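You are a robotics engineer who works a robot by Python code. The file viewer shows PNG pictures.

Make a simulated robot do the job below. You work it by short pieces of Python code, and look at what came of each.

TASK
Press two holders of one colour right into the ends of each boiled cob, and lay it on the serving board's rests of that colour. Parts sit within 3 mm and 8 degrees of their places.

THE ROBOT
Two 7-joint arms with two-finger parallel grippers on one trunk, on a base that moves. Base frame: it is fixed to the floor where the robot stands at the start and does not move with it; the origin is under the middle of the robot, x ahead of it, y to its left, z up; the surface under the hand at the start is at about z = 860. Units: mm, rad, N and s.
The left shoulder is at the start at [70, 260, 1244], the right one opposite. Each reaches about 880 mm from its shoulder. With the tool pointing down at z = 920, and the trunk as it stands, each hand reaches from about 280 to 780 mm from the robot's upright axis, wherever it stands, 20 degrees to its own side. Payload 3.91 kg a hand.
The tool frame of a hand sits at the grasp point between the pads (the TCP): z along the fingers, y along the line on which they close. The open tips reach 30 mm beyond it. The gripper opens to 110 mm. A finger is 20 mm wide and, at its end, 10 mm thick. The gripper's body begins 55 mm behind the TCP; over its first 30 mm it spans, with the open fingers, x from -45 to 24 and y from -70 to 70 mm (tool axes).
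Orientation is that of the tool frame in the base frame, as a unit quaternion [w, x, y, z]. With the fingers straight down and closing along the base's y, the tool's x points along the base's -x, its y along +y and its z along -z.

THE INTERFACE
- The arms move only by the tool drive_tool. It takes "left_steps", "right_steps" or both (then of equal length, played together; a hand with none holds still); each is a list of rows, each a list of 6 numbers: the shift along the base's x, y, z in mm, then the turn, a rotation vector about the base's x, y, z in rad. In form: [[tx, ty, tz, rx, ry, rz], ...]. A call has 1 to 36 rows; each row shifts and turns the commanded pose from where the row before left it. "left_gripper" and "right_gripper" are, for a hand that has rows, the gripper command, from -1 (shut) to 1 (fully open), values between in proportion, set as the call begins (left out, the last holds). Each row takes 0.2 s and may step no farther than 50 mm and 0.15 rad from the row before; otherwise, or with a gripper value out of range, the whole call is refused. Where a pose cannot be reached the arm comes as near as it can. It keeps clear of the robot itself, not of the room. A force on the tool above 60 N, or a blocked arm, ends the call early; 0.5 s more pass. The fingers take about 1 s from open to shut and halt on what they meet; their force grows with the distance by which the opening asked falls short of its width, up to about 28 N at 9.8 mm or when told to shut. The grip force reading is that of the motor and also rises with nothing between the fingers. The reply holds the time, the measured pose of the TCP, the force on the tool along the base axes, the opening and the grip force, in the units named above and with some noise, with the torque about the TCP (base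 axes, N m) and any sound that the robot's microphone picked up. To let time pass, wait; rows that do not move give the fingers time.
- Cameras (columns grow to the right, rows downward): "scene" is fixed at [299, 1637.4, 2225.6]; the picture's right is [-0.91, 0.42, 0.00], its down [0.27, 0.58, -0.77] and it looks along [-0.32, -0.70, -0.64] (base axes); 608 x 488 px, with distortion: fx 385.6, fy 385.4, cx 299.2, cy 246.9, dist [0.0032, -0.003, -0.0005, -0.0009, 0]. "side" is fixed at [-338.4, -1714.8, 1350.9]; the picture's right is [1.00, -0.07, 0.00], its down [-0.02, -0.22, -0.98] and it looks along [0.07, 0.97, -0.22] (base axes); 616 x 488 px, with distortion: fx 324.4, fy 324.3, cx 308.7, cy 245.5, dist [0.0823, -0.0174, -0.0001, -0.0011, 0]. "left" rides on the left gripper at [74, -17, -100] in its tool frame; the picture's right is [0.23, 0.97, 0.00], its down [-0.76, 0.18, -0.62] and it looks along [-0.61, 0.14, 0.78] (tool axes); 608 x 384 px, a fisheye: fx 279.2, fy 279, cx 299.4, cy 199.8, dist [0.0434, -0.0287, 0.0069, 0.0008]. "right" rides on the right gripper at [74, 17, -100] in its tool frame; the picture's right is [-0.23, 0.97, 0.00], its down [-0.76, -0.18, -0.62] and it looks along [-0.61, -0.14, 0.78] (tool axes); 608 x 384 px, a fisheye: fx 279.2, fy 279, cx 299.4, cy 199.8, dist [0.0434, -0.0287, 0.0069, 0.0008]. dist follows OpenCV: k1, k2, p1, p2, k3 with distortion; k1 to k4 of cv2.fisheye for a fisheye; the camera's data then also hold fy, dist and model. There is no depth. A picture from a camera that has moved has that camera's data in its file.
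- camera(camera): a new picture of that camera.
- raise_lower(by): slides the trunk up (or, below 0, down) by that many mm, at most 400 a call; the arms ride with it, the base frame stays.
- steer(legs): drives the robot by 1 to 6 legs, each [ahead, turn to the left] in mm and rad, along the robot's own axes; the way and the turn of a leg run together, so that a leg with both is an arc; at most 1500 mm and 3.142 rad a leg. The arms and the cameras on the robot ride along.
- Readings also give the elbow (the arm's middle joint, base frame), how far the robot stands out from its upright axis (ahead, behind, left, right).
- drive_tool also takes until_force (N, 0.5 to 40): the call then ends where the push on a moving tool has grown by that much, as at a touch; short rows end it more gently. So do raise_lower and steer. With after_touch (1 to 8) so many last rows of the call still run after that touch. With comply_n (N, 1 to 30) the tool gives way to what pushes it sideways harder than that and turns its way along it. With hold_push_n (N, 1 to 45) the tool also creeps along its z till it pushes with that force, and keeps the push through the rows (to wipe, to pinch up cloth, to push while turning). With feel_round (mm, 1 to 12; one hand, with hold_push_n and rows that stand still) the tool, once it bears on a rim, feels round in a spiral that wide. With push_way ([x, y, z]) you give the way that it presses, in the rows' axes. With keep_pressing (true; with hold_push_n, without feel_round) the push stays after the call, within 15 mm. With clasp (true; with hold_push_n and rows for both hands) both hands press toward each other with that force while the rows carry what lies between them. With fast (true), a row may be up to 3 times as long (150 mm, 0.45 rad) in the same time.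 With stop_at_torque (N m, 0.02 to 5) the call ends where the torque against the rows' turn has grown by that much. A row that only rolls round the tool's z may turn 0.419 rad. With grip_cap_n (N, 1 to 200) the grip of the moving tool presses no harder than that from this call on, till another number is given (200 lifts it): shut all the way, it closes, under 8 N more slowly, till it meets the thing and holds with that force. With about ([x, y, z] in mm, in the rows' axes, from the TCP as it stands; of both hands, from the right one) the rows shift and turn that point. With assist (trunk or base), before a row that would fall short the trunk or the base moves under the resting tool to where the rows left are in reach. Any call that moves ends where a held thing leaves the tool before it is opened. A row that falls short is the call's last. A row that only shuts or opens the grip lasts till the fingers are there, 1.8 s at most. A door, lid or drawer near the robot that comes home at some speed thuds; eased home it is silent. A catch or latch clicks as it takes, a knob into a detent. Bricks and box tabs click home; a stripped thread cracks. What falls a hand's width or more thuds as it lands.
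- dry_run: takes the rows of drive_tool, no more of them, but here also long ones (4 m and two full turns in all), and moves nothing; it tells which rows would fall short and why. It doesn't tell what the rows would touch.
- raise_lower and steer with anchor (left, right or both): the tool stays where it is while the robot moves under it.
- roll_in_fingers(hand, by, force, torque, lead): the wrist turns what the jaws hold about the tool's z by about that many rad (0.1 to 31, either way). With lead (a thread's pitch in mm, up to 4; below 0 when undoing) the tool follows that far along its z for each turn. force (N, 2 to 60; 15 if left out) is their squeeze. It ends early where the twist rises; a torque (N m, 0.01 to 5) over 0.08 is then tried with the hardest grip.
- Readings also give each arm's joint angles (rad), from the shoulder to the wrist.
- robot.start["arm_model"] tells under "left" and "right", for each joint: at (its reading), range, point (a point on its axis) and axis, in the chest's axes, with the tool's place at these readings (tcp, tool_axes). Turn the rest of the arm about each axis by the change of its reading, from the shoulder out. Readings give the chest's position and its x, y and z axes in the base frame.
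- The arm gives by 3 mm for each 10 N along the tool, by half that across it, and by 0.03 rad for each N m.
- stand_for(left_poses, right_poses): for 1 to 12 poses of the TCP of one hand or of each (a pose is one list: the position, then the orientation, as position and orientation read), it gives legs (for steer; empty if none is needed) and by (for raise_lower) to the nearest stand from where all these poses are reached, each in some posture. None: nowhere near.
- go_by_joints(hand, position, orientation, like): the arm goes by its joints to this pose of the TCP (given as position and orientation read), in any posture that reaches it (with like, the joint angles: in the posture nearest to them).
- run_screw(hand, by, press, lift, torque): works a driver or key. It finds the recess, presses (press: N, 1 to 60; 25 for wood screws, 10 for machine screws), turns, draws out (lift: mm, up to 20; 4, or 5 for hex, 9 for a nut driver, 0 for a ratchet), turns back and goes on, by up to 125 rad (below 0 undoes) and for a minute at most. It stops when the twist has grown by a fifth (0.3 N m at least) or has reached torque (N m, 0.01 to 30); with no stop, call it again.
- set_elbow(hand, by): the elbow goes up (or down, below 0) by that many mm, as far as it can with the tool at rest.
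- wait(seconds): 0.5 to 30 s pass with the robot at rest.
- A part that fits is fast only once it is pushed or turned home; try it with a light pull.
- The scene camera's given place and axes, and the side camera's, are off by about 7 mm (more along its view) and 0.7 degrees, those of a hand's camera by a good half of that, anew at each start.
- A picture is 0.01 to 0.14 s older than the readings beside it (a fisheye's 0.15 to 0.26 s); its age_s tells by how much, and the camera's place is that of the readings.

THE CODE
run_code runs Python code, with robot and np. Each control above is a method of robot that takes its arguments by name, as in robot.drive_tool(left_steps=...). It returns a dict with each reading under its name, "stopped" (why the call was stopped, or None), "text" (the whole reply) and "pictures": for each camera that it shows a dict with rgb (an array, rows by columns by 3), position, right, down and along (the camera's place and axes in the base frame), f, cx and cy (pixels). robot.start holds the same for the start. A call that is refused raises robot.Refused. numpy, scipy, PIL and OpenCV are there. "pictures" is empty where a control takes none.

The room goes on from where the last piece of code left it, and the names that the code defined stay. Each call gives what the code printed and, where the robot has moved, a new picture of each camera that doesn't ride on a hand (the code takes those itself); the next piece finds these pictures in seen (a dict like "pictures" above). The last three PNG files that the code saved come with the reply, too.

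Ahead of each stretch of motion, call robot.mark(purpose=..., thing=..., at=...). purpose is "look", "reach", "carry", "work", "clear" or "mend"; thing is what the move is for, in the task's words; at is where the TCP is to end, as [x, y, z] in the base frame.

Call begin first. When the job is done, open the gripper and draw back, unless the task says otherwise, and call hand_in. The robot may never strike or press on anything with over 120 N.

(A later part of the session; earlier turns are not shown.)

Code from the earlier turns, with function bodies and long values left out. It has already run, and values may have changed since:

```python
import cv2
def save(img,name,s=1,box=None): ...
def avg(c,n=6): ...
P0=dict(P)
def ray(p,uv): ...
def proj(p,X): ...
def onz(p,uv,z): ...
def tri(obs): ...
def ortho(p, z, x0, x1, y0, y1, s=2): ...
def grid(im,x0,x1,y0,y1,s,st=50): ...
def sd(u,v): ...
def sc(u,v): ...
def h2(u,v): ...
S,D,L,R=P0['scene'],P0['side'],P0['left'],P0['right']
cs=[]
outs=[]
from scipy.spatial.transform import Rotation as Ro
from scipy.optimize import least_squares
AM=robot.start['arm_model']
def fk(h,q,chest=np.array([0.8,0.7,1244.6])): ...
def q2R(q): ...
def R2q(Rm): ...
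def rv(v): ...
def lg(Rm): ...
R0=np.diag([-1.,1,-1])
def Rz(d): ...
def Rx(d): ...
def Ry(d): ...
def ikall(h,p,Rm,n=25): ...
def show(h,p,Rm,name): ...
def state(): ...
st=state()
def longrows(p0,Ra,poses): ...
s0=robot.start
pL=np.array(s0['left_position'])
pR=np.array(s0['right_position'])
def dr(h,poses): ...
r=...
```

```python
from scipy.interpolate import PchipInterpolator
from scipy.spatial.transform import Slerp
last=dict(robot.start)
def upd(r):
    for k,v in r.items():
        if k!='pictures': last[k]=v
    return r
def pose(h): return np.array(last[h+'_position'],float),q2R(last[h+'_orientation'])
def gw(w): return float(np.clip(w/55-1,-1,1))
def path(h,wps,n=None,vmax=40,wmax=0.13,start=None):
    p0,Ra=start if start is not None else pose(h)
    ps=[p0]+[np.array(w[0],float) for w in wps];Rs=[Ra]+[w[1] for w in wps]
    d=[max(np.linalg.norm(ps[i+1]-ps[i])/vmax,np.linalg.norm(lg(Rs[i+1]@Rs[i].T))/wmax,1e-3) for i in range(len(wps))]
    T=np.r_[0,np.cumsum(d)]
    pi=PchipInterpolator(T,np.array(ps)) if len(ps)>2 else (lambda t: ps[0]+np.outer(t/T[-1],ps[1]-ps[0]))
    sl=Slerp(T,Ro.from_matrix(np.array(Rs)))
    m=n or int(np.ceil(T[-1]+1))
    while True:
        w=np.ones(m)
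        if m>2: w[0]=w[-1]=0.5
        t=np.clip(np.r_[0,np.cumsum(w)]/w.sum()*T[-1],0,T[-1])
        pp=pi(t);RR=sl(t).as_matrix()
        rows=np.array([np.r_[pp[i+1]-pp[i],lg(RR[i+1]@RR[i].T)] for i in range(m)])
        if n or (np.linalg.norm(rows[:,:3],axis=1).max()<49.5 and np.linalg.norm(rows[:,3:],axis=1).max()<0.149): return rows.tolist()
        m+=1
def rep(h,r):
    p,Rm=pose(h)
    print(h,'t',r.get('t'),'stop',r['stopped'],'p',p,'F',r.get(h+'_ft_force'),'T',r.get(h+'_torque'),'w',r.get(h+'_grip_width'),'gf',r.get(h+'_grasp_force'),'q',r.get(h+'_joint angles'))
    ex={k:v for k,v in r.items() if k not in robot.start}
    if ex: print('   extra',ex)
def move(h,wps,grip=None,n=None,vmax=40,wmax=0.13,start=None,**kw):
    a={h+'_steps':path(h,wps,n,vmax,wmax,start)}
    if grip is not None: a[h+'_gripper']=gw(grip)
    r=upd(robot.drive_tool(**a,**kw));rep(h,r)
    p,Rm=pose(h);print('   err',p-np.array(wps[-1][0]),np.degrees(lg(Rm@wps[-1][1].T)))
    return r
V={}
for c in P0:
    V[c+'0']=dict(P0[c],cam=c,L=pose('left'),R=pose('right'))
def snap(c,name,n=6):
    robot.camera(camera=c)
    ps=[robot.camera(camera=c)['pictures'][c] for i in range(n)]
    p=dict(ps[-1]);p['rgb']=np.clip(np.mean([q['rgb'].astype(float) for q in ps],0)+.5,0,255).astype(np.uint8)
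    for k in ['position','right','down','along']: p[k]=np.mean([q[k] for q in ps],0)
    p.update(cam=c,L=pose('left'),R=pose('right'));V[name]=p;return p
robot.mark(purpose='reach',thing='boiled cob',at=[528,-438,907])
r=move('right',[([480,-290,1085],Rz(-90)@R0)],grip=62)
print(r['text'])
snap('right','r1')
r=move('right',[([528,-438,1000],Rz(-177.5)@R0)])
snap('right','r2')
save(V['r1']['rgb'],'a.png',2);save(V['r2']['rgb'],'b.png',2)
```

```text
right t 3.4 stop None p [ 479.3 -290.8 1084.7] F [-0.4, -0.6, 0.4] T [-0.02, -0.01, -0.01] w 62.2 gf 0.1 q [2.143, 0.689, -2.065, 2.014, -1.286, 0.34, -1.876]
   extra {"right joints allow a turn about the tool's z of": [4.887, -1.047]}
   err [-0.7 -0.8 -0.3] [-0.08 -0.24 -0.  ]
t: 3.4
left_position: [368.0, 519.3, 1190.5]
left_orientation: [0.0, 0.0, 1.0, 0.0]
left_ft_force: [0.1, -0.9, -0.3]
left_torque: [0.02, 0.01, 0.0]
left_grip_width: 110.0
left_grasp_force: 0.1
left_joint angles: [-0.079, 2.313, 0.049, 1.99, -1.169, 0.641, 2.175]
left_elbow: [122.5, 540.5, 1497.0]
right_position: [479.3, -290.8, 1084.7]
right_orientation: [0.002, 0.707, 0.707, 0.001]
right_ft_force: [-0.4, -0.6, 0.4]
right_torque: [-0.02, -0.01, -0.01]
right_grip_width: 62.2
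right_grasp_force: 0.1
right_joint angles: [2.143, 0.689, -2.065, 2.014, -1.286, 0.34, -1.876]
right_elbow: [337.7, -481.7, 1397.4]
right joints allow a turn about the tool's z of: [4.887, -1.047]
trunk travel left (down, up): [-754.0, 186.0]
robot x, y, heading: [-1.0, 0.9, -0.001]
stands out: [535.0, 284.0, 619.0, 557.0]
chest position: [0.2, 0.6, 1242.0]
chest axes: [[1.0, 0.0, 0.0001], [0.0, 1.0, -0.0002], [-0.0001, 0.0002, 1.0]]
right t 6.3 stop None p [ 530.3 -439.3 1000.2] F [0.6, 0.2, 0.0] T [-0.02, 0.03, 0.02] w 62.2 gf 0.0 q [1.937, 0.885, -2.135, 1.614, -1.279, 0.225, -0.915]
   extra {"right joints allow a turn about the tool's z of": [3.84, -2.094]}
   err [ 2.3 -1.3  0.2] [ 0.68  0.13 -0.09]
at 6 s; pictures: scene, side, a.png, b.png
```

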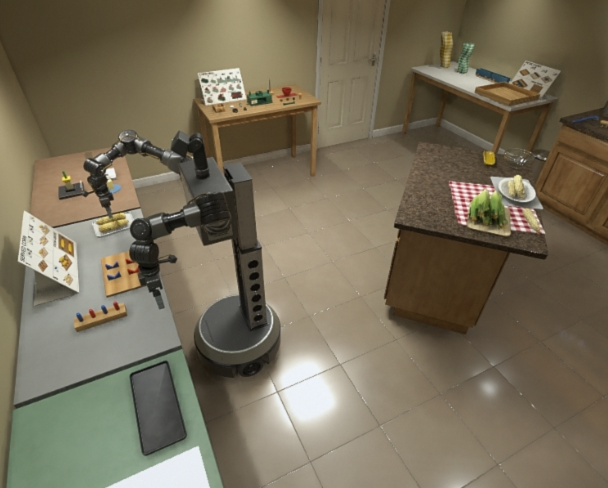

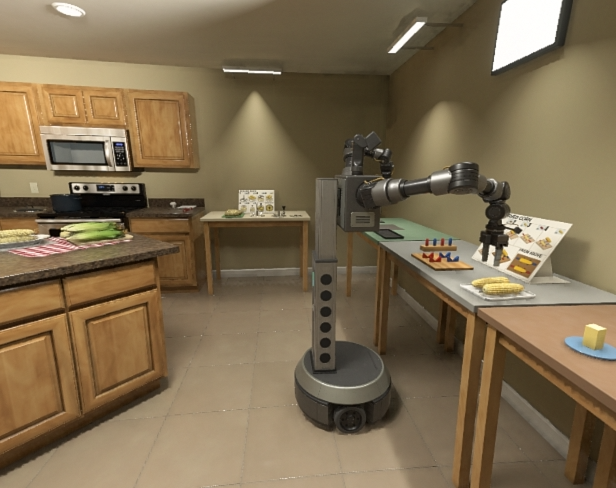

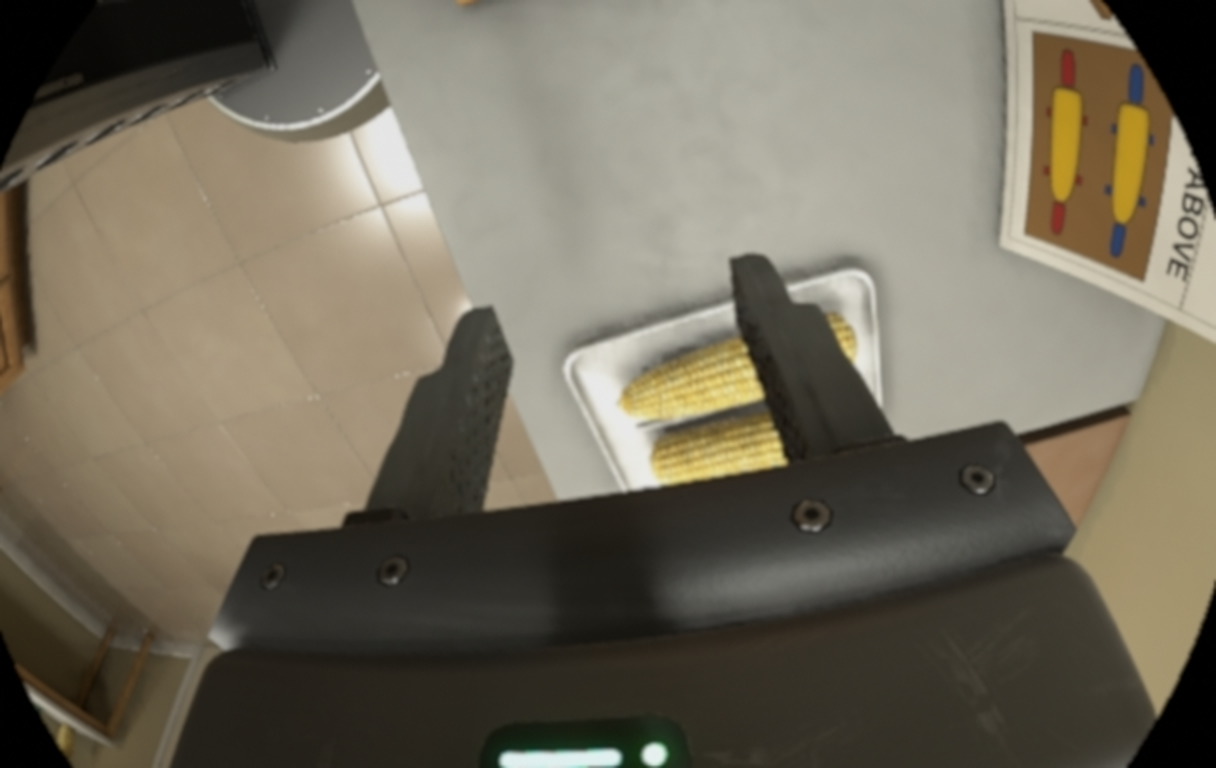

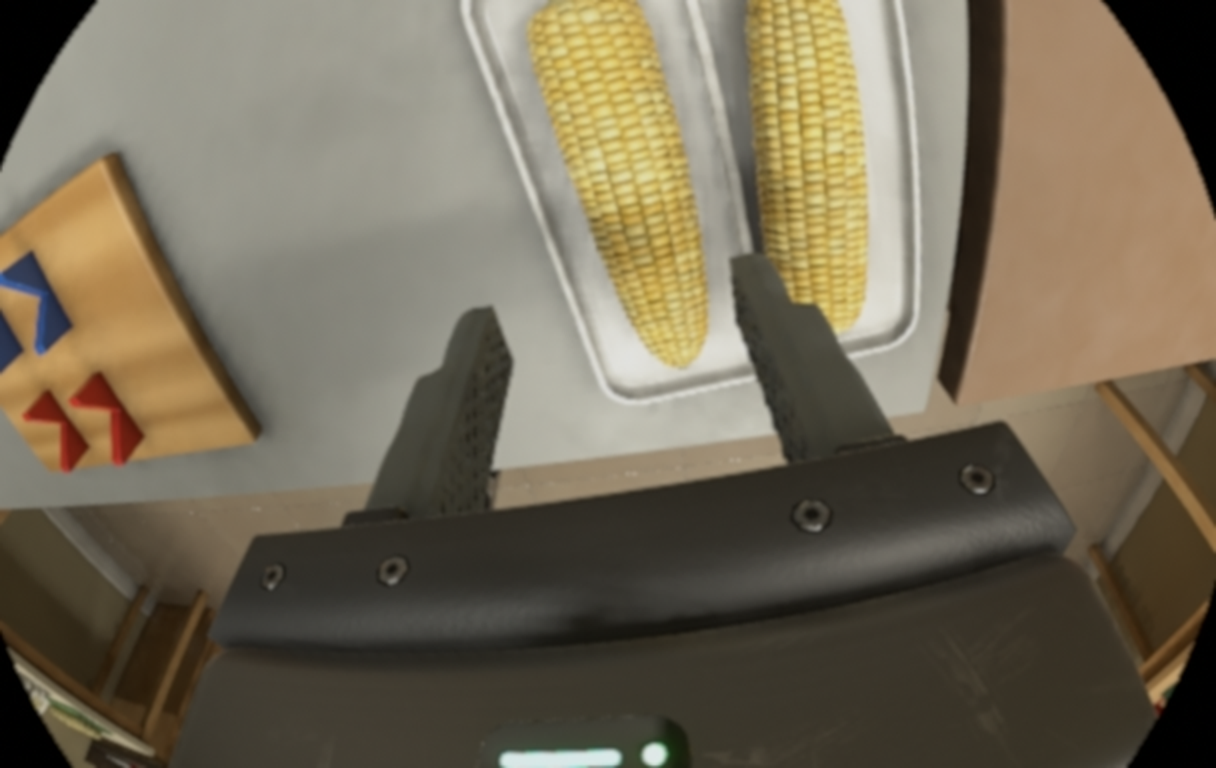

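```python
def plane(p,o,eu,ev,W,H,s):
    U,Vv=np.meshgrid(np.arange(0,W,1/s),np.arange(0,H,1/s))
    X=np.array(o)+U.reshape(-1,1)*np.array(eu)+Vv.reshape(-1,1)*np.array(ev)
    uv=proj(p,X).astype(np.float32)
    return cv2.remap(p['rgb'],uv[:,0].reshape(U.shape),uv[:,1].reshape(U.shape),cv2.INTER_CUBIC)
eu=cs[2]-cs[3];eu/=np.linalg.norm(eu);ev=cs[2]-cs[1];ev/=np.linalg.norm(ev)
save(plane(V['r1'],cs[2]-eu*190-ev*130,eu,ev,200,140,6),'a.png')
b=(400,660,-580,-360)
save(np.hstack([grid(ortho(V[k],891,*b,3),*b,3,20) for k in ['r1','r2']]),'b.png')
for k in ['right0','r1','r2']:
    p=V[k];t,Rm=p['R'];print(k,Rm.T@(p['position']-t),np.round(Rm.T@p['right'],4).tolist(),np.round(Rm.T@p['along'],4).tolist())
p=V['left0'];t,Rm=p['L'];print(Rm.T@(p['position']-t),np.round(Rm.T@p['right'],4).tolist(),np.round(Rm.T@p['along'],4).tolist())
for i in range(4): print(robot.camera(camera='right')['pictures']['right']['position'])
```

```text
right0 [  73.83   16.45 -100.77] [-0.225, 0.9745, -0.0007] [-0.6078, -0.1397, 0.7817]
r1 [  74.16   17.03 -100.43] [-0.2281, 0.9736, -0.0] [-0.6072, -0.1423, 0.7818]
r2 [ 72.45  16.57 -99.03] [-0.2302, 0.9731, -0.001] [-0.6061, -0.1426, 0.7824]
[  74.   -16.5 -101.5] [0.2276, 0.9738, -0.0001] [-0.607, 0.142, 0.7819]
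[ 603.6 -454.  1098.9]
[ 603.6 -454.  1098.9]
[ 603.6 -454.  1098.9]
[ 603.6 -454.  1098.9]
at 6 s; pictures: a.png, b.png
```

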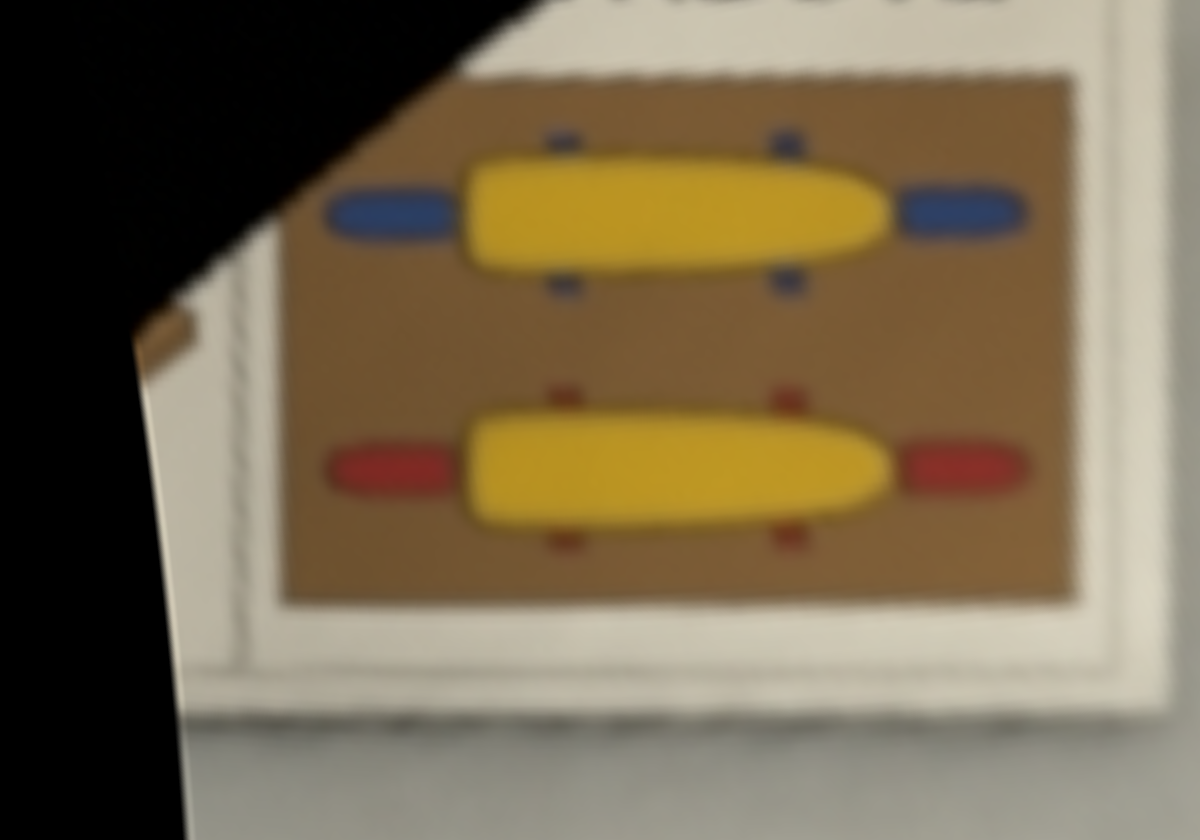

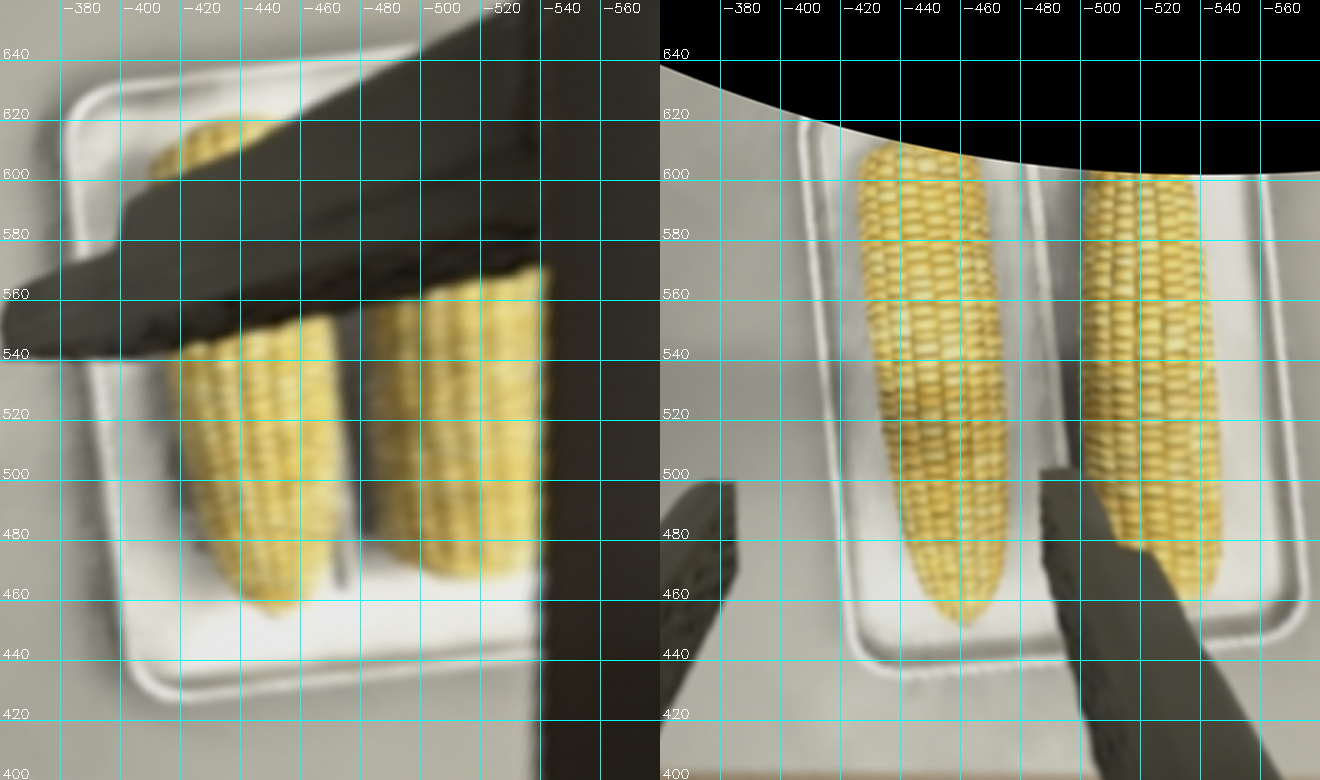

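```python
def crop(p,c,hw=20,s=10,marks=None,hh=None):
    hh=hh or hw
    u0,v0=int(round(c[0]))-hw,int(round(c[1]))-hh
    M=np.float32([[s,0,-u0*s],[0,s,-v0*s]])
    im=cv2.warpAffine(p['rgb'],M,(2*hw*s,2*hh*s),flags=cv2.INTER_CUBIC)
    st=10 if s>=5 else 20
    for u in range(-(-u0//st)*st,u0+2*hw,st):
        cv2.line(im,((u-u0)*s,0),((u-u0)*s,8),(0,255,255),1);cv2.putText(im,str(u),((u-u0)*s+2,18),0,0.4,(0,255,255),1)
        for v in range(-(-v0//st)*st,v0+2*hh,st): cv2.circle(im,((u-u0)*s,(v-v0)*s),1,(0,255,255),-1)
    for v in range(-(-v0//st)*st,v0+2*hh,st):
        cv2.line(im,(0,(v-v0)*s),(8,(v-v0)*s),(0,255,255),1);cv2.putText(im,str(v),(10,(v-v0)*s+4),0,0.4,(0,255,255),1)
    if marks is not None:
        for m in marks:
            if np.all(np.isfinite(m)): cv2.circle(im,(int(round((m[0]-u0)*s)),int(round((m[1]-v0)*s))),2 if len(marks)<30 else 1,(255,0,255),-1)
    return im
def sheet(items,name,cols=4):
    ims=list(items)
    while len(ims)%cols: ims.append(np.zeros_like(ims[0]))
    save(np.vstack([np.hstack(ims[i:i+cols]) for i in range(0,len(ims),cols)]),name)
sheet([crop(V['right0'],(210,180)),crop(V['right0'],(410,130)),crop(V['r2'],(250,170)),crop(V['r1'],(370,140)),crop(V['left0'],(200,140)),crop(V['left0'],(390,180))],'a.png',3)
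save(crop(V['right0'],(420,160),140,5,hh=90),'b.png')
save(crop(V['r2'],(70,160),70,6,hh=90),'c.png')
```

```text
at 6 s; pictures: a.png, b.png, c.png
```

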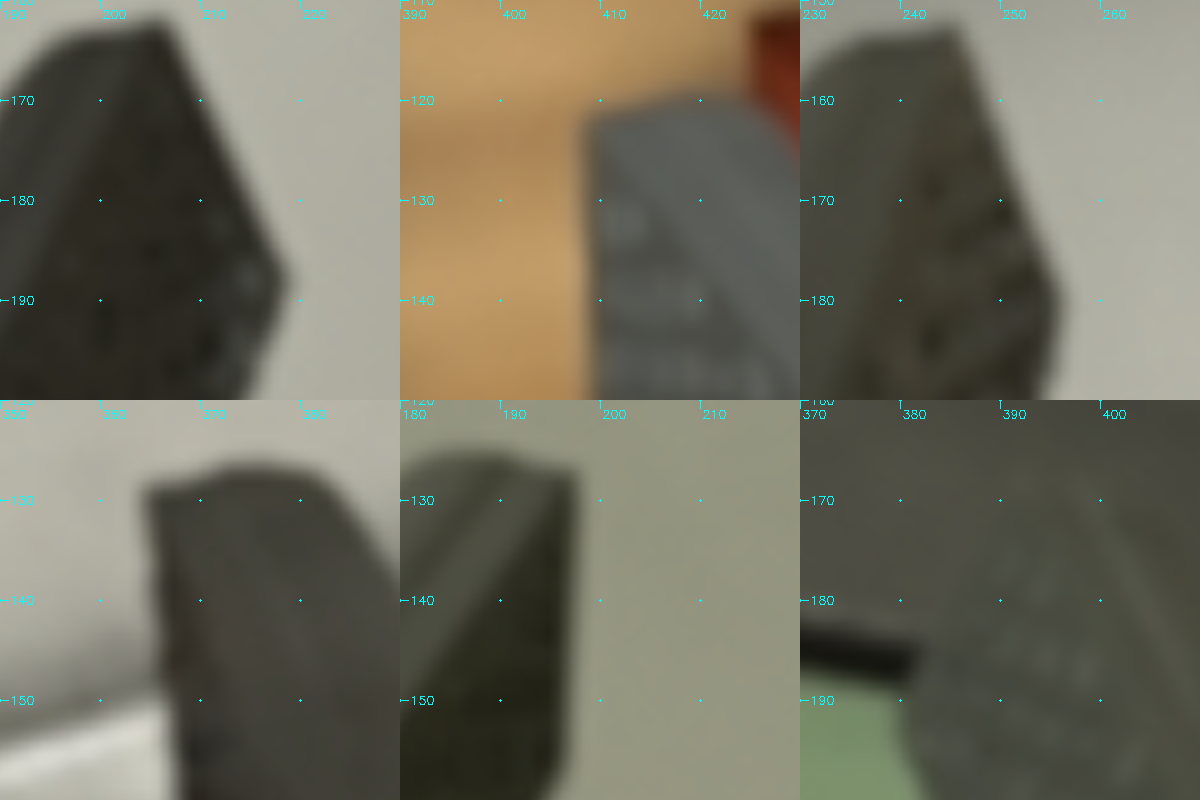

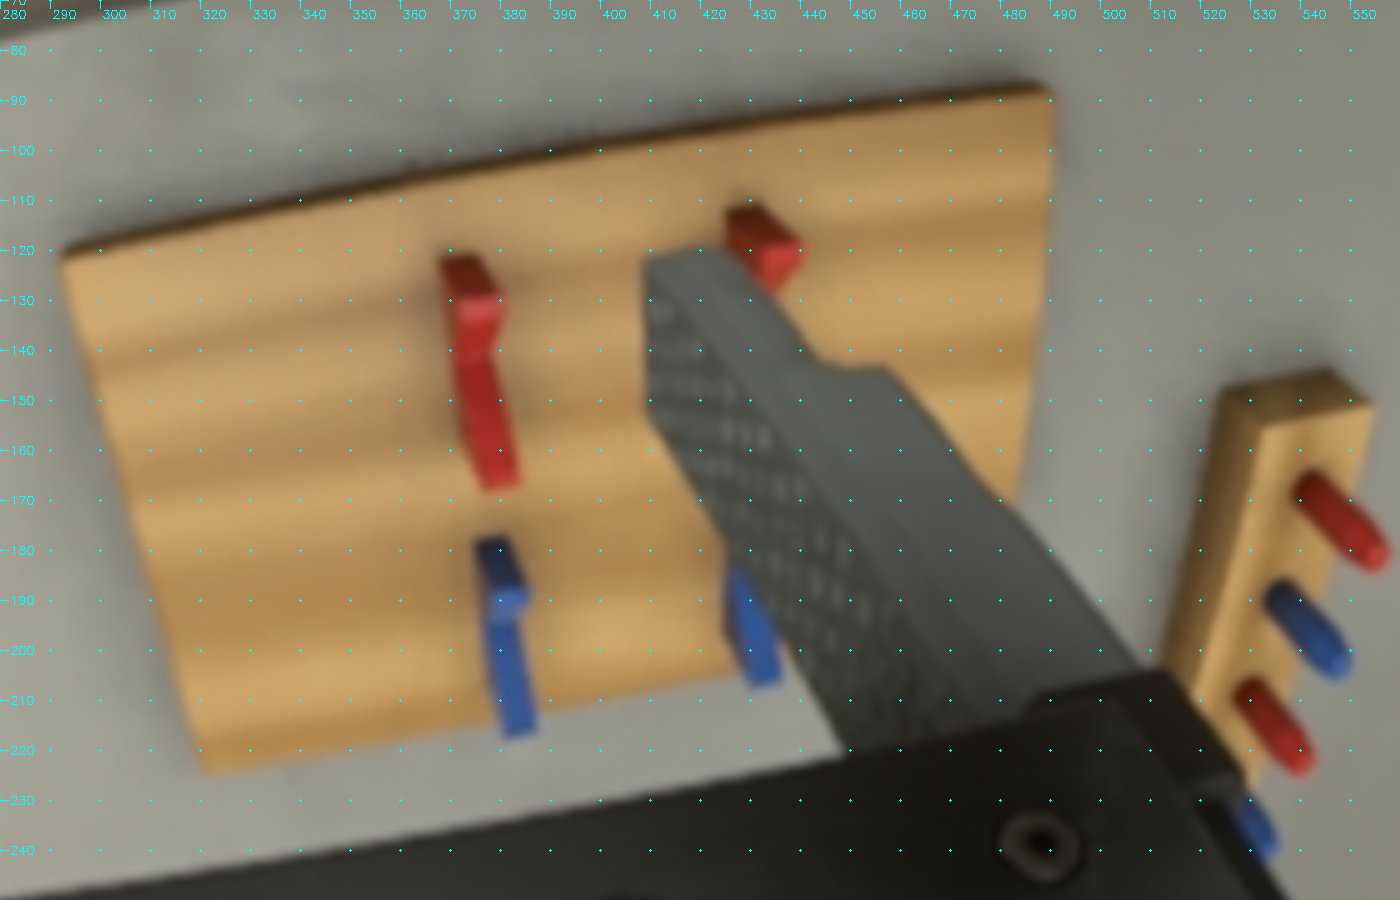

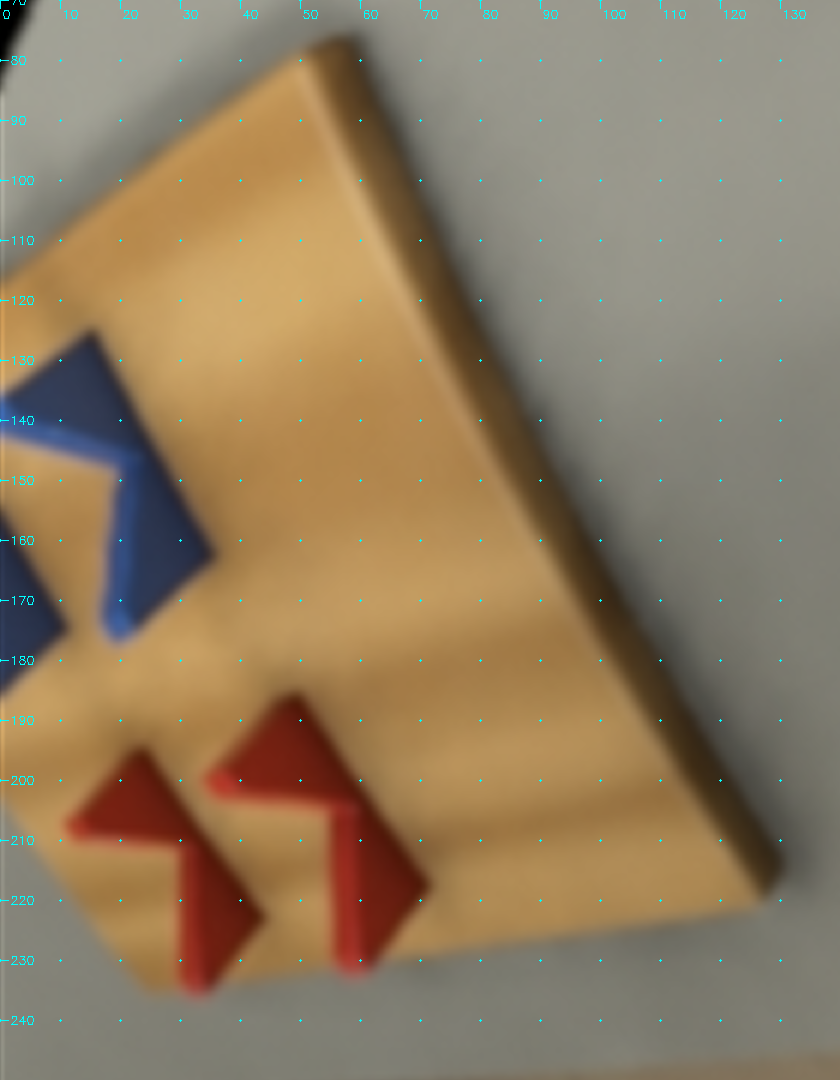

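```python
NOM={'right':dict(position=np.array([74.,17,-100]),right=np.array([-0.2276,0.9738,0]),along=np.array([-0.607,-0.142,0.7819])),
     'left':dict(position=np.array([74.,-17,-100]),right=np.array([0.2276,0.9738,0]),along=np.array([-0.607,0.142,0.7819]))}
for h in NOM:
    NOM[h]['down']=np.cross(NOM[h]['along'],NOM[h]['right'])
    for k in ['f','fy','cx','cy','dist','model']: NOM[h][k]=P0[h][k]
    NOM[h]['cam']=h
CAL={c:np.zeros(6) for c in ['left','right','scene','side']}
def corr(p,cal=None,extra=None):
    c=(cal or CAL)[p['cam']]
    if extra is not None: c=c+extra
    B=np.stack([p['right'],p['down'],p['along']],1);B2=B@rv(c[3:]/1000)
    return dict(p,position=p['position']+B@c[:3],right=B2[:,0],down=B2[:,1],along=B2[:,2])
FING={'right':[((1,-55.05),(206.3,161.3)),((-1,-55.05),(219.3,188)),((1,55.05),(408.3,122)),((-1,55.05),(409.3,153)),((1,-31.1),(245.8,152.3)),((-1,-31.1),(256.2,179.5)),((1,31.1),(364.3,128.5))],
      'left':[((1,-55),(197.8,126.5)),((-1,-55),(196.7,157)),((-1,55),(380,192.5))]}
OBS={'bNR':{'right0':(291.8,122.3),'r2':(127.3,220.8),'side0':sd(211,446)},
'bNL':{'right0':(491.7,89),'r2':(24,236),'left0':(67.6,66.6),'side0':sd(68,351)},
'bFR':{'right0':(320.7,225.5),'r2':(50.5,78.7),'left0':(3.3,146.8),'side0':sd(443,435),'scene0':sc(548,408)},
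'bFL':{'left0':(82.8,159.3),'scene0':sc(580,634)},
'rR':{'right0':(367.7,121.5),'r2':(72.2,217.5)},
'rL':{'right0':(424.8,111.5),'r2':(44.5,222.7)},
'uR':{'right0':(374.7,177.8),'r2':(36.2,162.7)},
'tip1':{'right0':(140.2,181.4),'r1':(309.5,202),'r2':(341.5,183),'scene0':sc(711,187),'side0':sd(431,527)},
'kNR':{'right0':(532.7,155.5),'left0':(110,136.5)},
'kNL':{'right0':(555.3,151),'left0':(137.5,138.5)},
'cBR':{'r1':(499.7,122.5),'scene0':sc(400,320),'side0':sd(770,528)},
'cBL':{'left0':(68.5,193),'scene0':sc(412,613),'side0':sd(428,383)},
'cTL':{'left0':(39,313.5),'scene0':sc(48,428),'side0':sd(620,100)},
}
def ba(verbose=True):
    global CAL,PTS,VX,FG
    names=list(OBS);cams=list(CAL);vs=sorted({v for o in OBS.values() for v in o if V[v]['cam'] in NOM})
    X0=[tri([(corr(V[v]),uv) for v,uv in OBS[n].items()])[0] for n in names]
    x0=np.r_[np.concatenate([CAL[c] for c in cams]),10,30,0,np.ravel(X0),np.zeros(6*len(vs))]
    def un(x):
        cal={c:x[6*i:6*i+6] for i,c in enumerate(cams)};k=27+3*len(names)
        return cal,x[24:27],dict(zip(names,x[27:k].reshape(-1,3))),dict(zip(vs,x[k:].reshape(-1,6)))
    def f(x,pr=False):
        cal,fg,pts,vx=un(x);res=[]
        for c in cams: res+=list(cal[c]/(np.array([3,3,4,7,7,7]) if c in NOM else np.array([6,6,10,12,12,12])))
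        res+=[(fg[0]-10)/1,(fg[1]-30)/0.7,fg[2]/0.5]
        for v in vs: res+=list(vx[v]/np.array([.6,.6,.6,1.5,1.5,1.5]))
        for h in FING:
            e=proj(corr(NOM[h],cal),[[a*fg[0],y+np.sign(y)*fg[2],fg[1]] for (a,y),uv in FING[h]])-np.array([uv for _,uv in FING[h]])
            res+=list(e.ravel()/0.5)
            if pr: print(h,e.round(1).tolist())
        cv={v:corr(V[v],cal,vx.get(v)) for v in {v for o in OBS.values() for v in o}}
        for n in names:
            es={v:proj(cv[v],pts[n])[0]-uv for v,uv in OBS[n].items()}
            for e in es.values(): res+=list(e/0.5)
            if pr: print(n,pts[n],{v:e.round(1).tolist() for v,e in es.items()})
        return np.array(res)
    s=least_squares(f,x0,loss='soft_l1',f_scale=2)
    CAL,FG,PTS,VX=un(s.x)
    if verbose: f(s.x,True)
    sd_=np.sqrt(np.diag(np.linalg.inv(s.jac.T@s.jac)))
    print(CAL,FG,'sd',sd_[:12]);print(VX)
ba()
b=(400,660,-580,-360)
save(np.hstack([grid(ortho(corr(V[k],None,VX[k]),PTS['tip1'][2],*b,3),*b,3,20) for k in ['r1','r2']]),'b.png')
```

```text
right [[-0.0, -0.2], [-0.6, -0.3], [0.4, -0.2], [-0.1, 0.0], [0.3, -0.5], [0.5, 0.7], [-0.4, 0.3]]
left [[-0.0, 0.3], [-0.1, -0.2], [0.2, -0.1]]
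bNR [ 425.36 -189.76  871.81] {'right0': [0.2, 0.0], 'r2': [0.3, -0.0], 'side0': [0.2, -0.8]}
bNL [419.67 109.88 871.93] {'right0': [0.1, 0.3], 'r2': [1.6, 0.6], 'left0': [0.3, 0.9], 'side0': [-0.4, 0.4]}
bFR [ 623.56 -186.77  871.2 ] {'right0': [-0.5, -0.8], 'r2': [-0.7, -0.2], 'left0': [-0.3, -0.3], 'side0': [0.0, 0.3], 'scene0': [-0.3, 0.4]}
bFL [612.2  120.33 878.75] {'left0': [0.0, -0.0], 'scene0': [-0.0, -0.0]}
rR [445.06 -87.1  872.92] {'right0': [0.2, 0.2], 'r2': [0.3, 0.1]}
rL [443.64  -2.34 872.35] {'right0': [0.3, 0.4], 'r2': [0.7, 0.1]}
uR [541.43 -85.03 872.77] {'right0': [-0.1, -0.2], 'r2': [-0.2, -0.0]}
tip1 [ 450.84 -457.24  888.51] {'right0': [-1.9, 0.1], 'r1': [-0.1, 0.4], 'r2': [-0.8, -0.6], 'scene0': [0.5, -0.6], 'side0': [-0.3, 0.3]}
kNR [541.08 210.08 888.03] {'right0': [0.0, 0.5], 'left0': [0.1, -0.6]}
kNL [537.99 270.01 888.13] {'right0': [-0.0, -0.1], 'left0': [-0.0, 0.1]}
cBR [ 743.66 -395.31  861.61] {'r1': [-0.1, -0.1], 'scene0': [-0.3, -0.2], 'side0': [0.0, -0.0]}
cBL [737.11  23.82 861.03] {'left0': [-0.1, -0.1], 'scene0': [0.2, 0.5], 'side0': [0.3, -0.4]}
cTL [ 886.09   28.56 1125.17] {'left0': [0.1, 0.0], 'scene0': [0.0, -0.1], 'side0': [-0.0, 0.1]}
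{'left': array([ 1.51, -0.12, -3.52,  0.06,  2.77, -0.98]), 'right': array([-3.84,  1.74,  2.06, -1.2 ,  0.6 , -9.99]), 'scene': array([ 1.37,  1.77, -8.  ,  0.84, -2.05, -1.54]), 'side': array([-0.88,  1.26, -1.6 , -3.11,  8.88,  1.46])} [ 9.43 30.08  0.21] sd [0.56 0.78 1.11 4.24 3.06 2.21 0.42 0.65 1.12 3.33 2.34 1.86]
{'left0': array([ 0.01,  0.  ,  0.14, -0.09, -0.01,  0.2 ]), 'r1': array([-0.2 ,  0.29,  0.05, -0.76, -0.54, -0.14]), 'r2': array([-0.38, -0.29,  0.6 ,  1.  ,  2.23, -5.11]), 'right0': array([-0.19,  0.63, -0.28, -0.76, -2.1 ,  2.43])}
at 6 s; pictures: b.png
```

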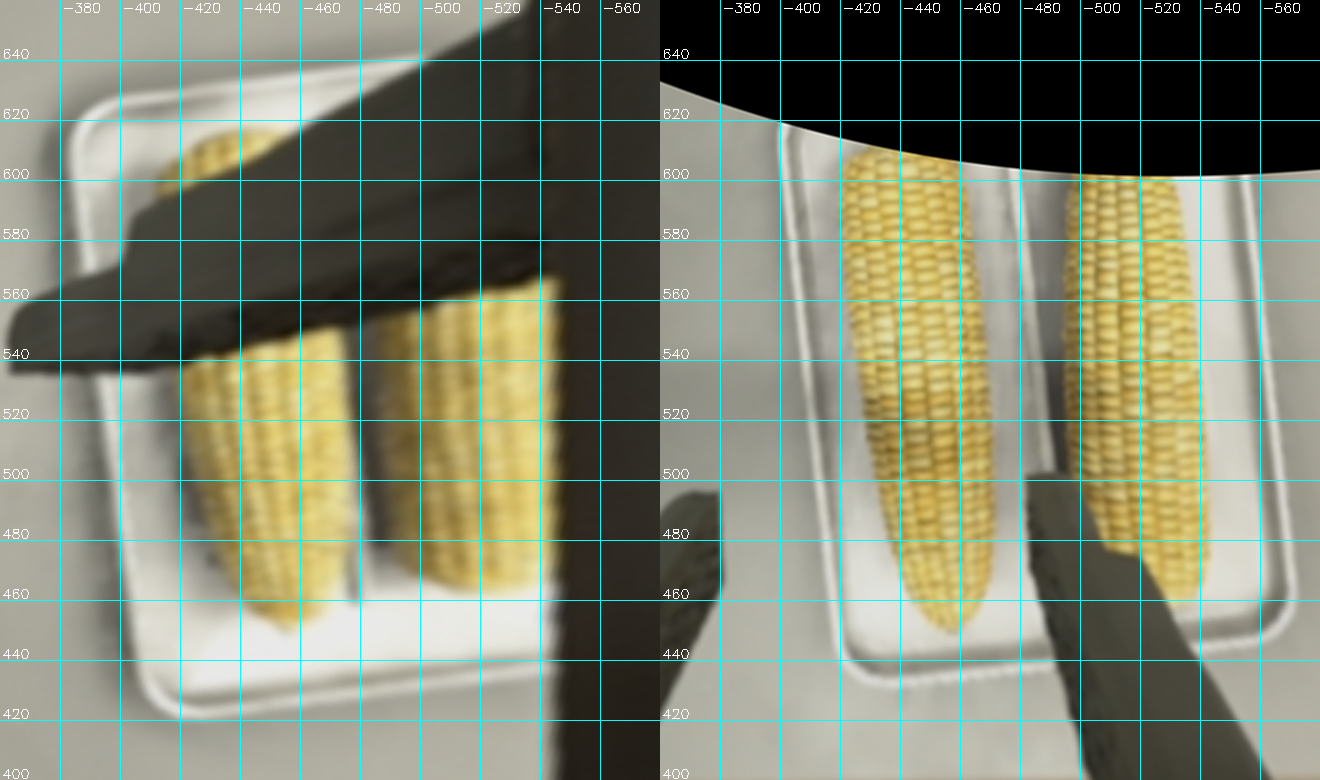

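```python
snap('left','l0b');snap('scene','scene1');snap('side','side1');snap('right','r2b')
for k in ['left0','l0b','r2','r2b']: print(k,V[k]['position'],V[k]['right'].round(4).tolist(),V[k]['along'].round(4).tolist())
print(last['text'])
def toolfromcam(p):
    n=NOM[p['cam']];B=np.stack([p['right'],p['down'],p['along']],1);Bn=np.stack([n['right'],n['down'],n['along']],1)
    Rm=Ro.from_matrix(B@Bn.T).as_matrix();return p['position']-Rm@n['position'],Rm
for k in ['right0','r1','r2','r2b']:
    t,Rm=toolfromcam(V[k]);print(k,t,V[k]['R'][0],1000*lg(Rm@V[k]['R'][1].T))
C=np.array(last['chest axes']).T
a,b_,_=fk('right',last['right_joint angles'],np.zeros(3));print(C@a+last['chest position'],1000*lg(C@b_@pose('right')[1].T))
print(cv2.phaseCorrelate(V['r2']['rgb'][0:120,230:460,1].astype(float),V['r2b']['rgb'][0:120,230:460,1].astype(float)))
print(cv2.phaseCorrelate(V['r2']['rgb'][90:240,0:140,0].astype(float),V['r2b']['rgb'][90:240,0:140,0].astype(float)))
```

```text
left0 [ 294.1  502.7 1292.1] [-0.2276, 0.9738, 0.0001] [0.607, 0.142, -0.7819]
l0b [ 294.4  502.8 1291.9] [-0.2276, 0.9738, 0.0] [0.607, 0.1419, -0.7819]
r2 [ 603.6 -454.  1098.9] [-0.1892, -0.9819, -0.0103] [-0.6133, 0.1264, -0.7796]
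r2b [ 603.6 -454.  1098.9] [-0.1892, -0.9819, -0.0103] [-0.6133, 0.1264, -0.7796]
t: 6.3
left_position: [368.4, 519.2, 1190.5]
left_orientation: [0.0, 0.0, 1.0, 0.0]
left_ft_force: [0.1, 0.1, -0.1]
left_torque: [0.0, -0.02, 0.0]
left_grip_width: 110.0
left_grasp_force: 0.0
left_joint angles: [-0.08, 2.311, 0.049, 1.991, -1.168, 0.637, 2.176]
left_elbow: [119.3, 538.9, 1496.0]
right_position: [530.3, -439.3, 1000.2]
right_orientation: [-0.006, 1.0, 0.021, -0.001]
right_ft_force: [0.6, 0.2, 0.0]
right_torque: [-0.02, 0.03, 0.02]
right_grip_width: 62.2
right_grasp_force: 0.0
right_joint angles: [1.937, 0.885, -2.135, 1.614, -1.279, 0.225, -0.915]
right_elbow: [317.2, -536.5, 1323.3]
right joints allow a turn about the tool's z of: [3.84, -2.094]
trunk travel left (down, up): [-754.0, 186.0]
robot x, y, heading: [-1.0, 0.9, -0.001]
stands out: [630.0, 284.0, 619.0, 618.0]
chest position: [-0.4, 0.1, 1244.8]
chest axes: [[1.0, 0.0, -0.0002], [0.0, 1.0, 0.0], [0.0002, 0.0, 1.0]]
right0 [ 353.56 -157.58 1128.69] [ 353.3 -157.3 1127.9] [ 0.62 -0.49  2.77]
r1 [ 479.29 -290.66 1085.15] [ 479.3 -290.8 1084.7] [-0.26  0.03 -0.48]
r2 [ 528.83 -438.85  999.18] [ 530.3 -439.3 1000.2] [-1.2  -0.64 -2.71]
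r2b [ 528.83 -438.85  999.18] [ 530.3 -439.3 1000.2] [-1.2  -0.64 -2.71]
[ 528.57 -438.39  999.59] [-1.38 -1.91 -1.31]
((0.017085355710435124, -0.015028536811136917), 0.9607746647509703)
((-0.0004824398484828407, 0.021979196119914945), 1.0026831994591143)
at 6 s; pictures: none, as the robot has not moved
```

```python
def cobmask(im):
    im=im.astype(float);return (im[...,0]+im[...,1])/2-im[...,2]
p=corr(V['r2'],None,VX['r2'])
zc=888.5
b=(400,660,-580,-360);o=ortho(p,zc,*b,4);m=cobmask(o)>45
for nm,(ya,yb) in {'c1':(-415,-480),'c2':(-488,-550)}.items():
    rows=[]
    for x in range(455,601,10):
        v=int((660-x)*4);ys=-360-np.arange(o.shape[1])/4
        k=m[v]&(ys<ya)&(ys>yb)
        if k.any(): rows.append((x,(ys[k].max()+ys[k].min())/2,ys[k].max()-ys[k].min()))
    rows=np.array(rows);print(nm);print(rows.T)
    sel=rows[:,0]>(460 if nm=='c1' else 505)
    c=np.polyfit(rows[sel,0],rows[sel,1],1);print('yaw',np.degrees(np.arctan(c[0])),'y@535',np.polyval(c,535))
sheet([crop(V['side1'],(497,285),40,8,hh=30),crop(V['scene1'],(112,220),40,8,hh=30),crop(V['r1'],(335,205),40,8,hh=30),crop(V['r1'],(410,170),40,8,hh=30)],'a.png',2)
```

```text
c1
[[ 455.    465.    475.    485.    495.    505.    515.    525.    535.
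   545.    555.    565.    575.    585.    595.  ]
 [-456.12 -455.5  -454.62 -453.62 -452.25 -451.38 -450.38 -449.25 -447.62
  -446.5  -445.38 -444.25 -442.88 -441.88 -441.25]
 [  16.75   27.5    32.75   35.75   38.     39.25   40.75   41.5    42.25
    44.     43.75   44.     43.25   43.25   42.5 ]]
yaw 6.538446247109047 y@535 -447.7662087912086
c2
[[ 465.    475.    485.    495.    505.    515.    525.    535.    545.
   555.    565.    575.    585.    595.  ]
 [-533.   -530.12 -524.38 -522.   -520.12 -519.25 -518.75 -517.75 -517.62
  -516.88 -516.   -516.   -515.25 -514.62]
 [  15.     25.75   37.25   40.5    44.25   45.     44.5    44.     43.25
    42.75   42.     40.     38.     35.75]]
yaw 3.255190556192806 y@535 -518.0402777777779
at 6 s; pictures: a.png
```

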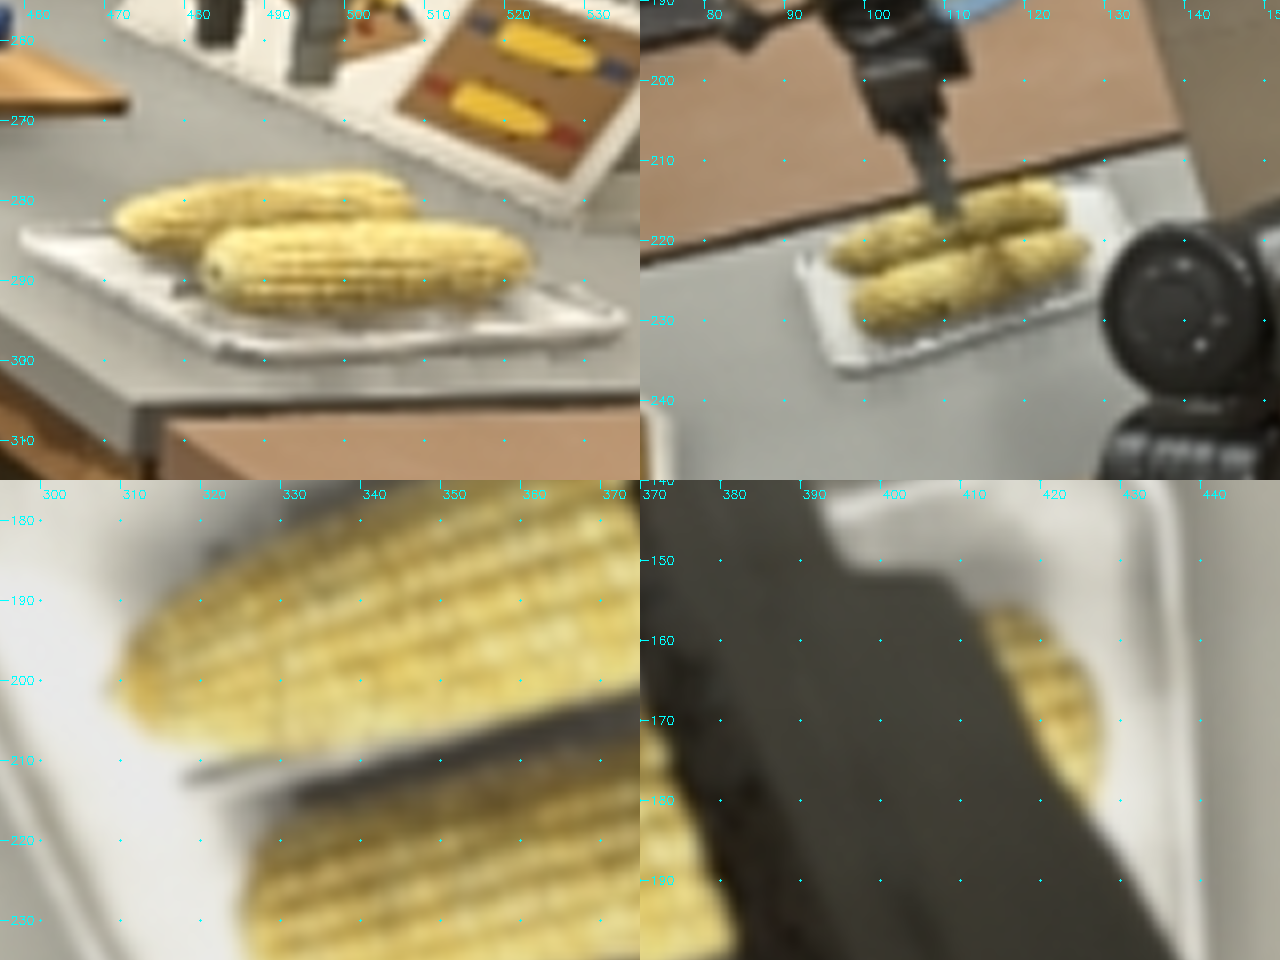

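```python
A1=Rz(-173.5)@R0
robot.mark(purpose='reach',thing='boiled cob',at=[542,-447,906])
r=move('right',[([541,-446.5,955],A1),([542,-447,906],A1)],vmax=22,start=toolfromcam(V['r2']))
snap('right','r3');print(toolfromcam(V['r3'])[0])
b=(400,660,-580,-360)
save(V['r3']['rgb'],'a.png',2)
save(grid(ortho(corr(V['r3']),888.5,*b,3),*b,3,20),'b.png')
```

```text
right t 8.0 stop None p [ 541.4 -446.   905.8] F [0.5, -0.6, -0.1] T [0.01, 0.02, -0.03] w 62.2 gf 0.0 q [1.751, 0.834, -2.196, 1.494, -1.091, 0.148, -1.031]
   extra {"right joints allow a turn about the tool's z of": [4.189, -2.094]}
   err [-0.6  1.  -0.2] [-0.44 -0.25  0.38]
[ 540.37 -447.11  906.08]
at 8 s; pictures: scene, side, a.png, b.png
```

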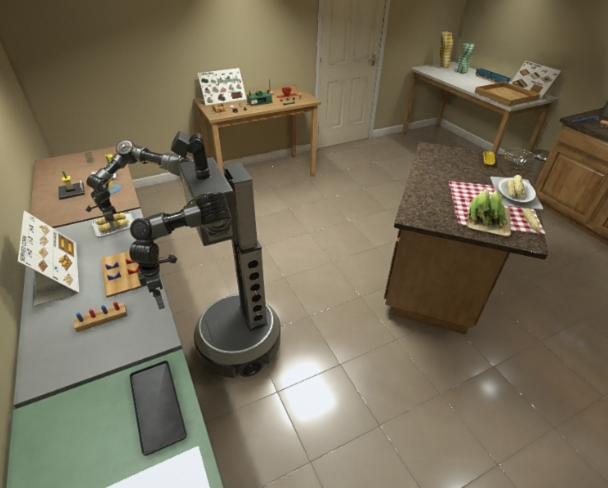

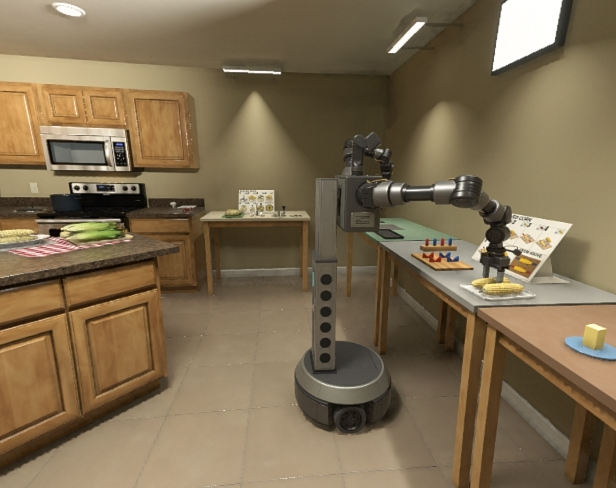

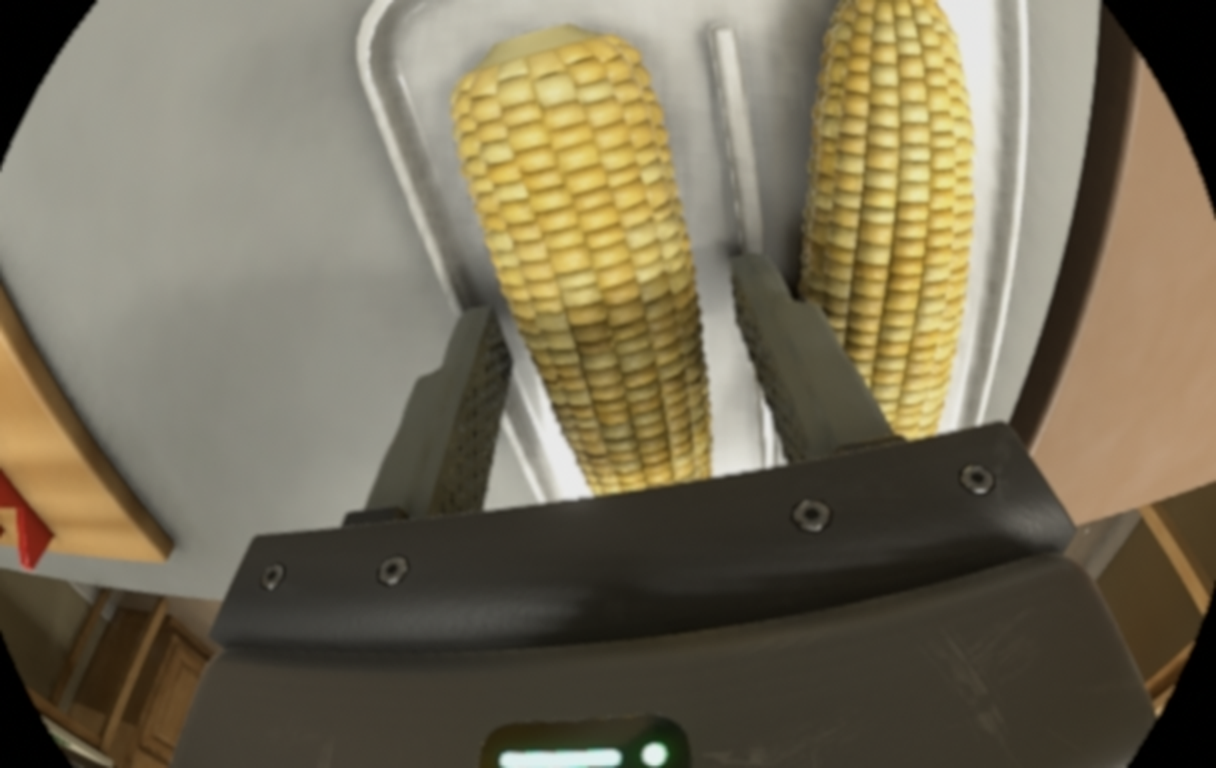

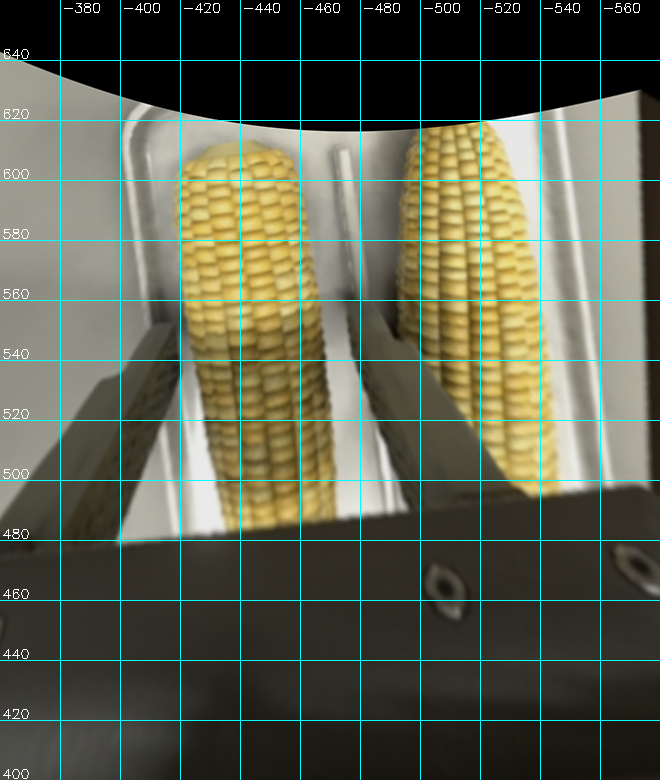

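```python
def grip(h,w,**kw):
    r=upd(robot.drive_tool(**{h+'_steps':[[0]*6],h+'_gripper':gw(w)},**kw));rep(h,r);return r
r=grip('right',0)
snap('right','r4');print(toolfromcam(V['r4'])[0])
if 38<r['right_grip_width']<47:
    ASM=np.array([490.,-70,1055])
    robot.mark(purpose='carry',thing='boiled cob',at=ASM.tolist())
    r=move('right',[([540,-443,965],A1),([515,-300,1040],Rz(-215)@R0),(ASM,Rz(-270)@R0)],vmax=36,start=toolfromcam(V['r4']))
    snap('right','r5');print(toolfromcam(V['r5'])[0])
    save(V['r5']['rgb'],'b.png',2)
save(V['r4']['rgb'],'a.png',2)
```

```text
right t 9.2 stop None p [ 541.7 -446.   905.7] F [0.0, 0.8, 0.2] T [-0.01, -0.02, 0.01] w 42.4 gf 27.8 q [1.751, 0.834, -2.196, 1.494, -1.091, 0.148, -1.031]
   extra {'left_mean force': [0.03, -0.01, 0.02], 'right_mean force': [-0.15, 0.31, 0.21], "right joints allow a turn about the tool's z of": [4.189, -2.094]}
[ 540.54 -447.14  905.93]
right t 12.9 stop None p [ 491.3  -68.6 1054.8] F [0.6, -1.3, -2.5] T [-0.01, -0.03, 0.03] w 42.3 gf 27.7 q [1.991, 0.155, -1.93, 1.796, -1.19, 0.339, 1.628]
   extra {"right joints allow a turn about the tool's z of": [1.396, -4.887]}
   err [ 1.3  1.4 -0.2] [ 0.24 -0.08  0.16]
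[ 491.19  -67.8  1055.75]
at 13 s; pictures: scene, side, b.png, a.png
```

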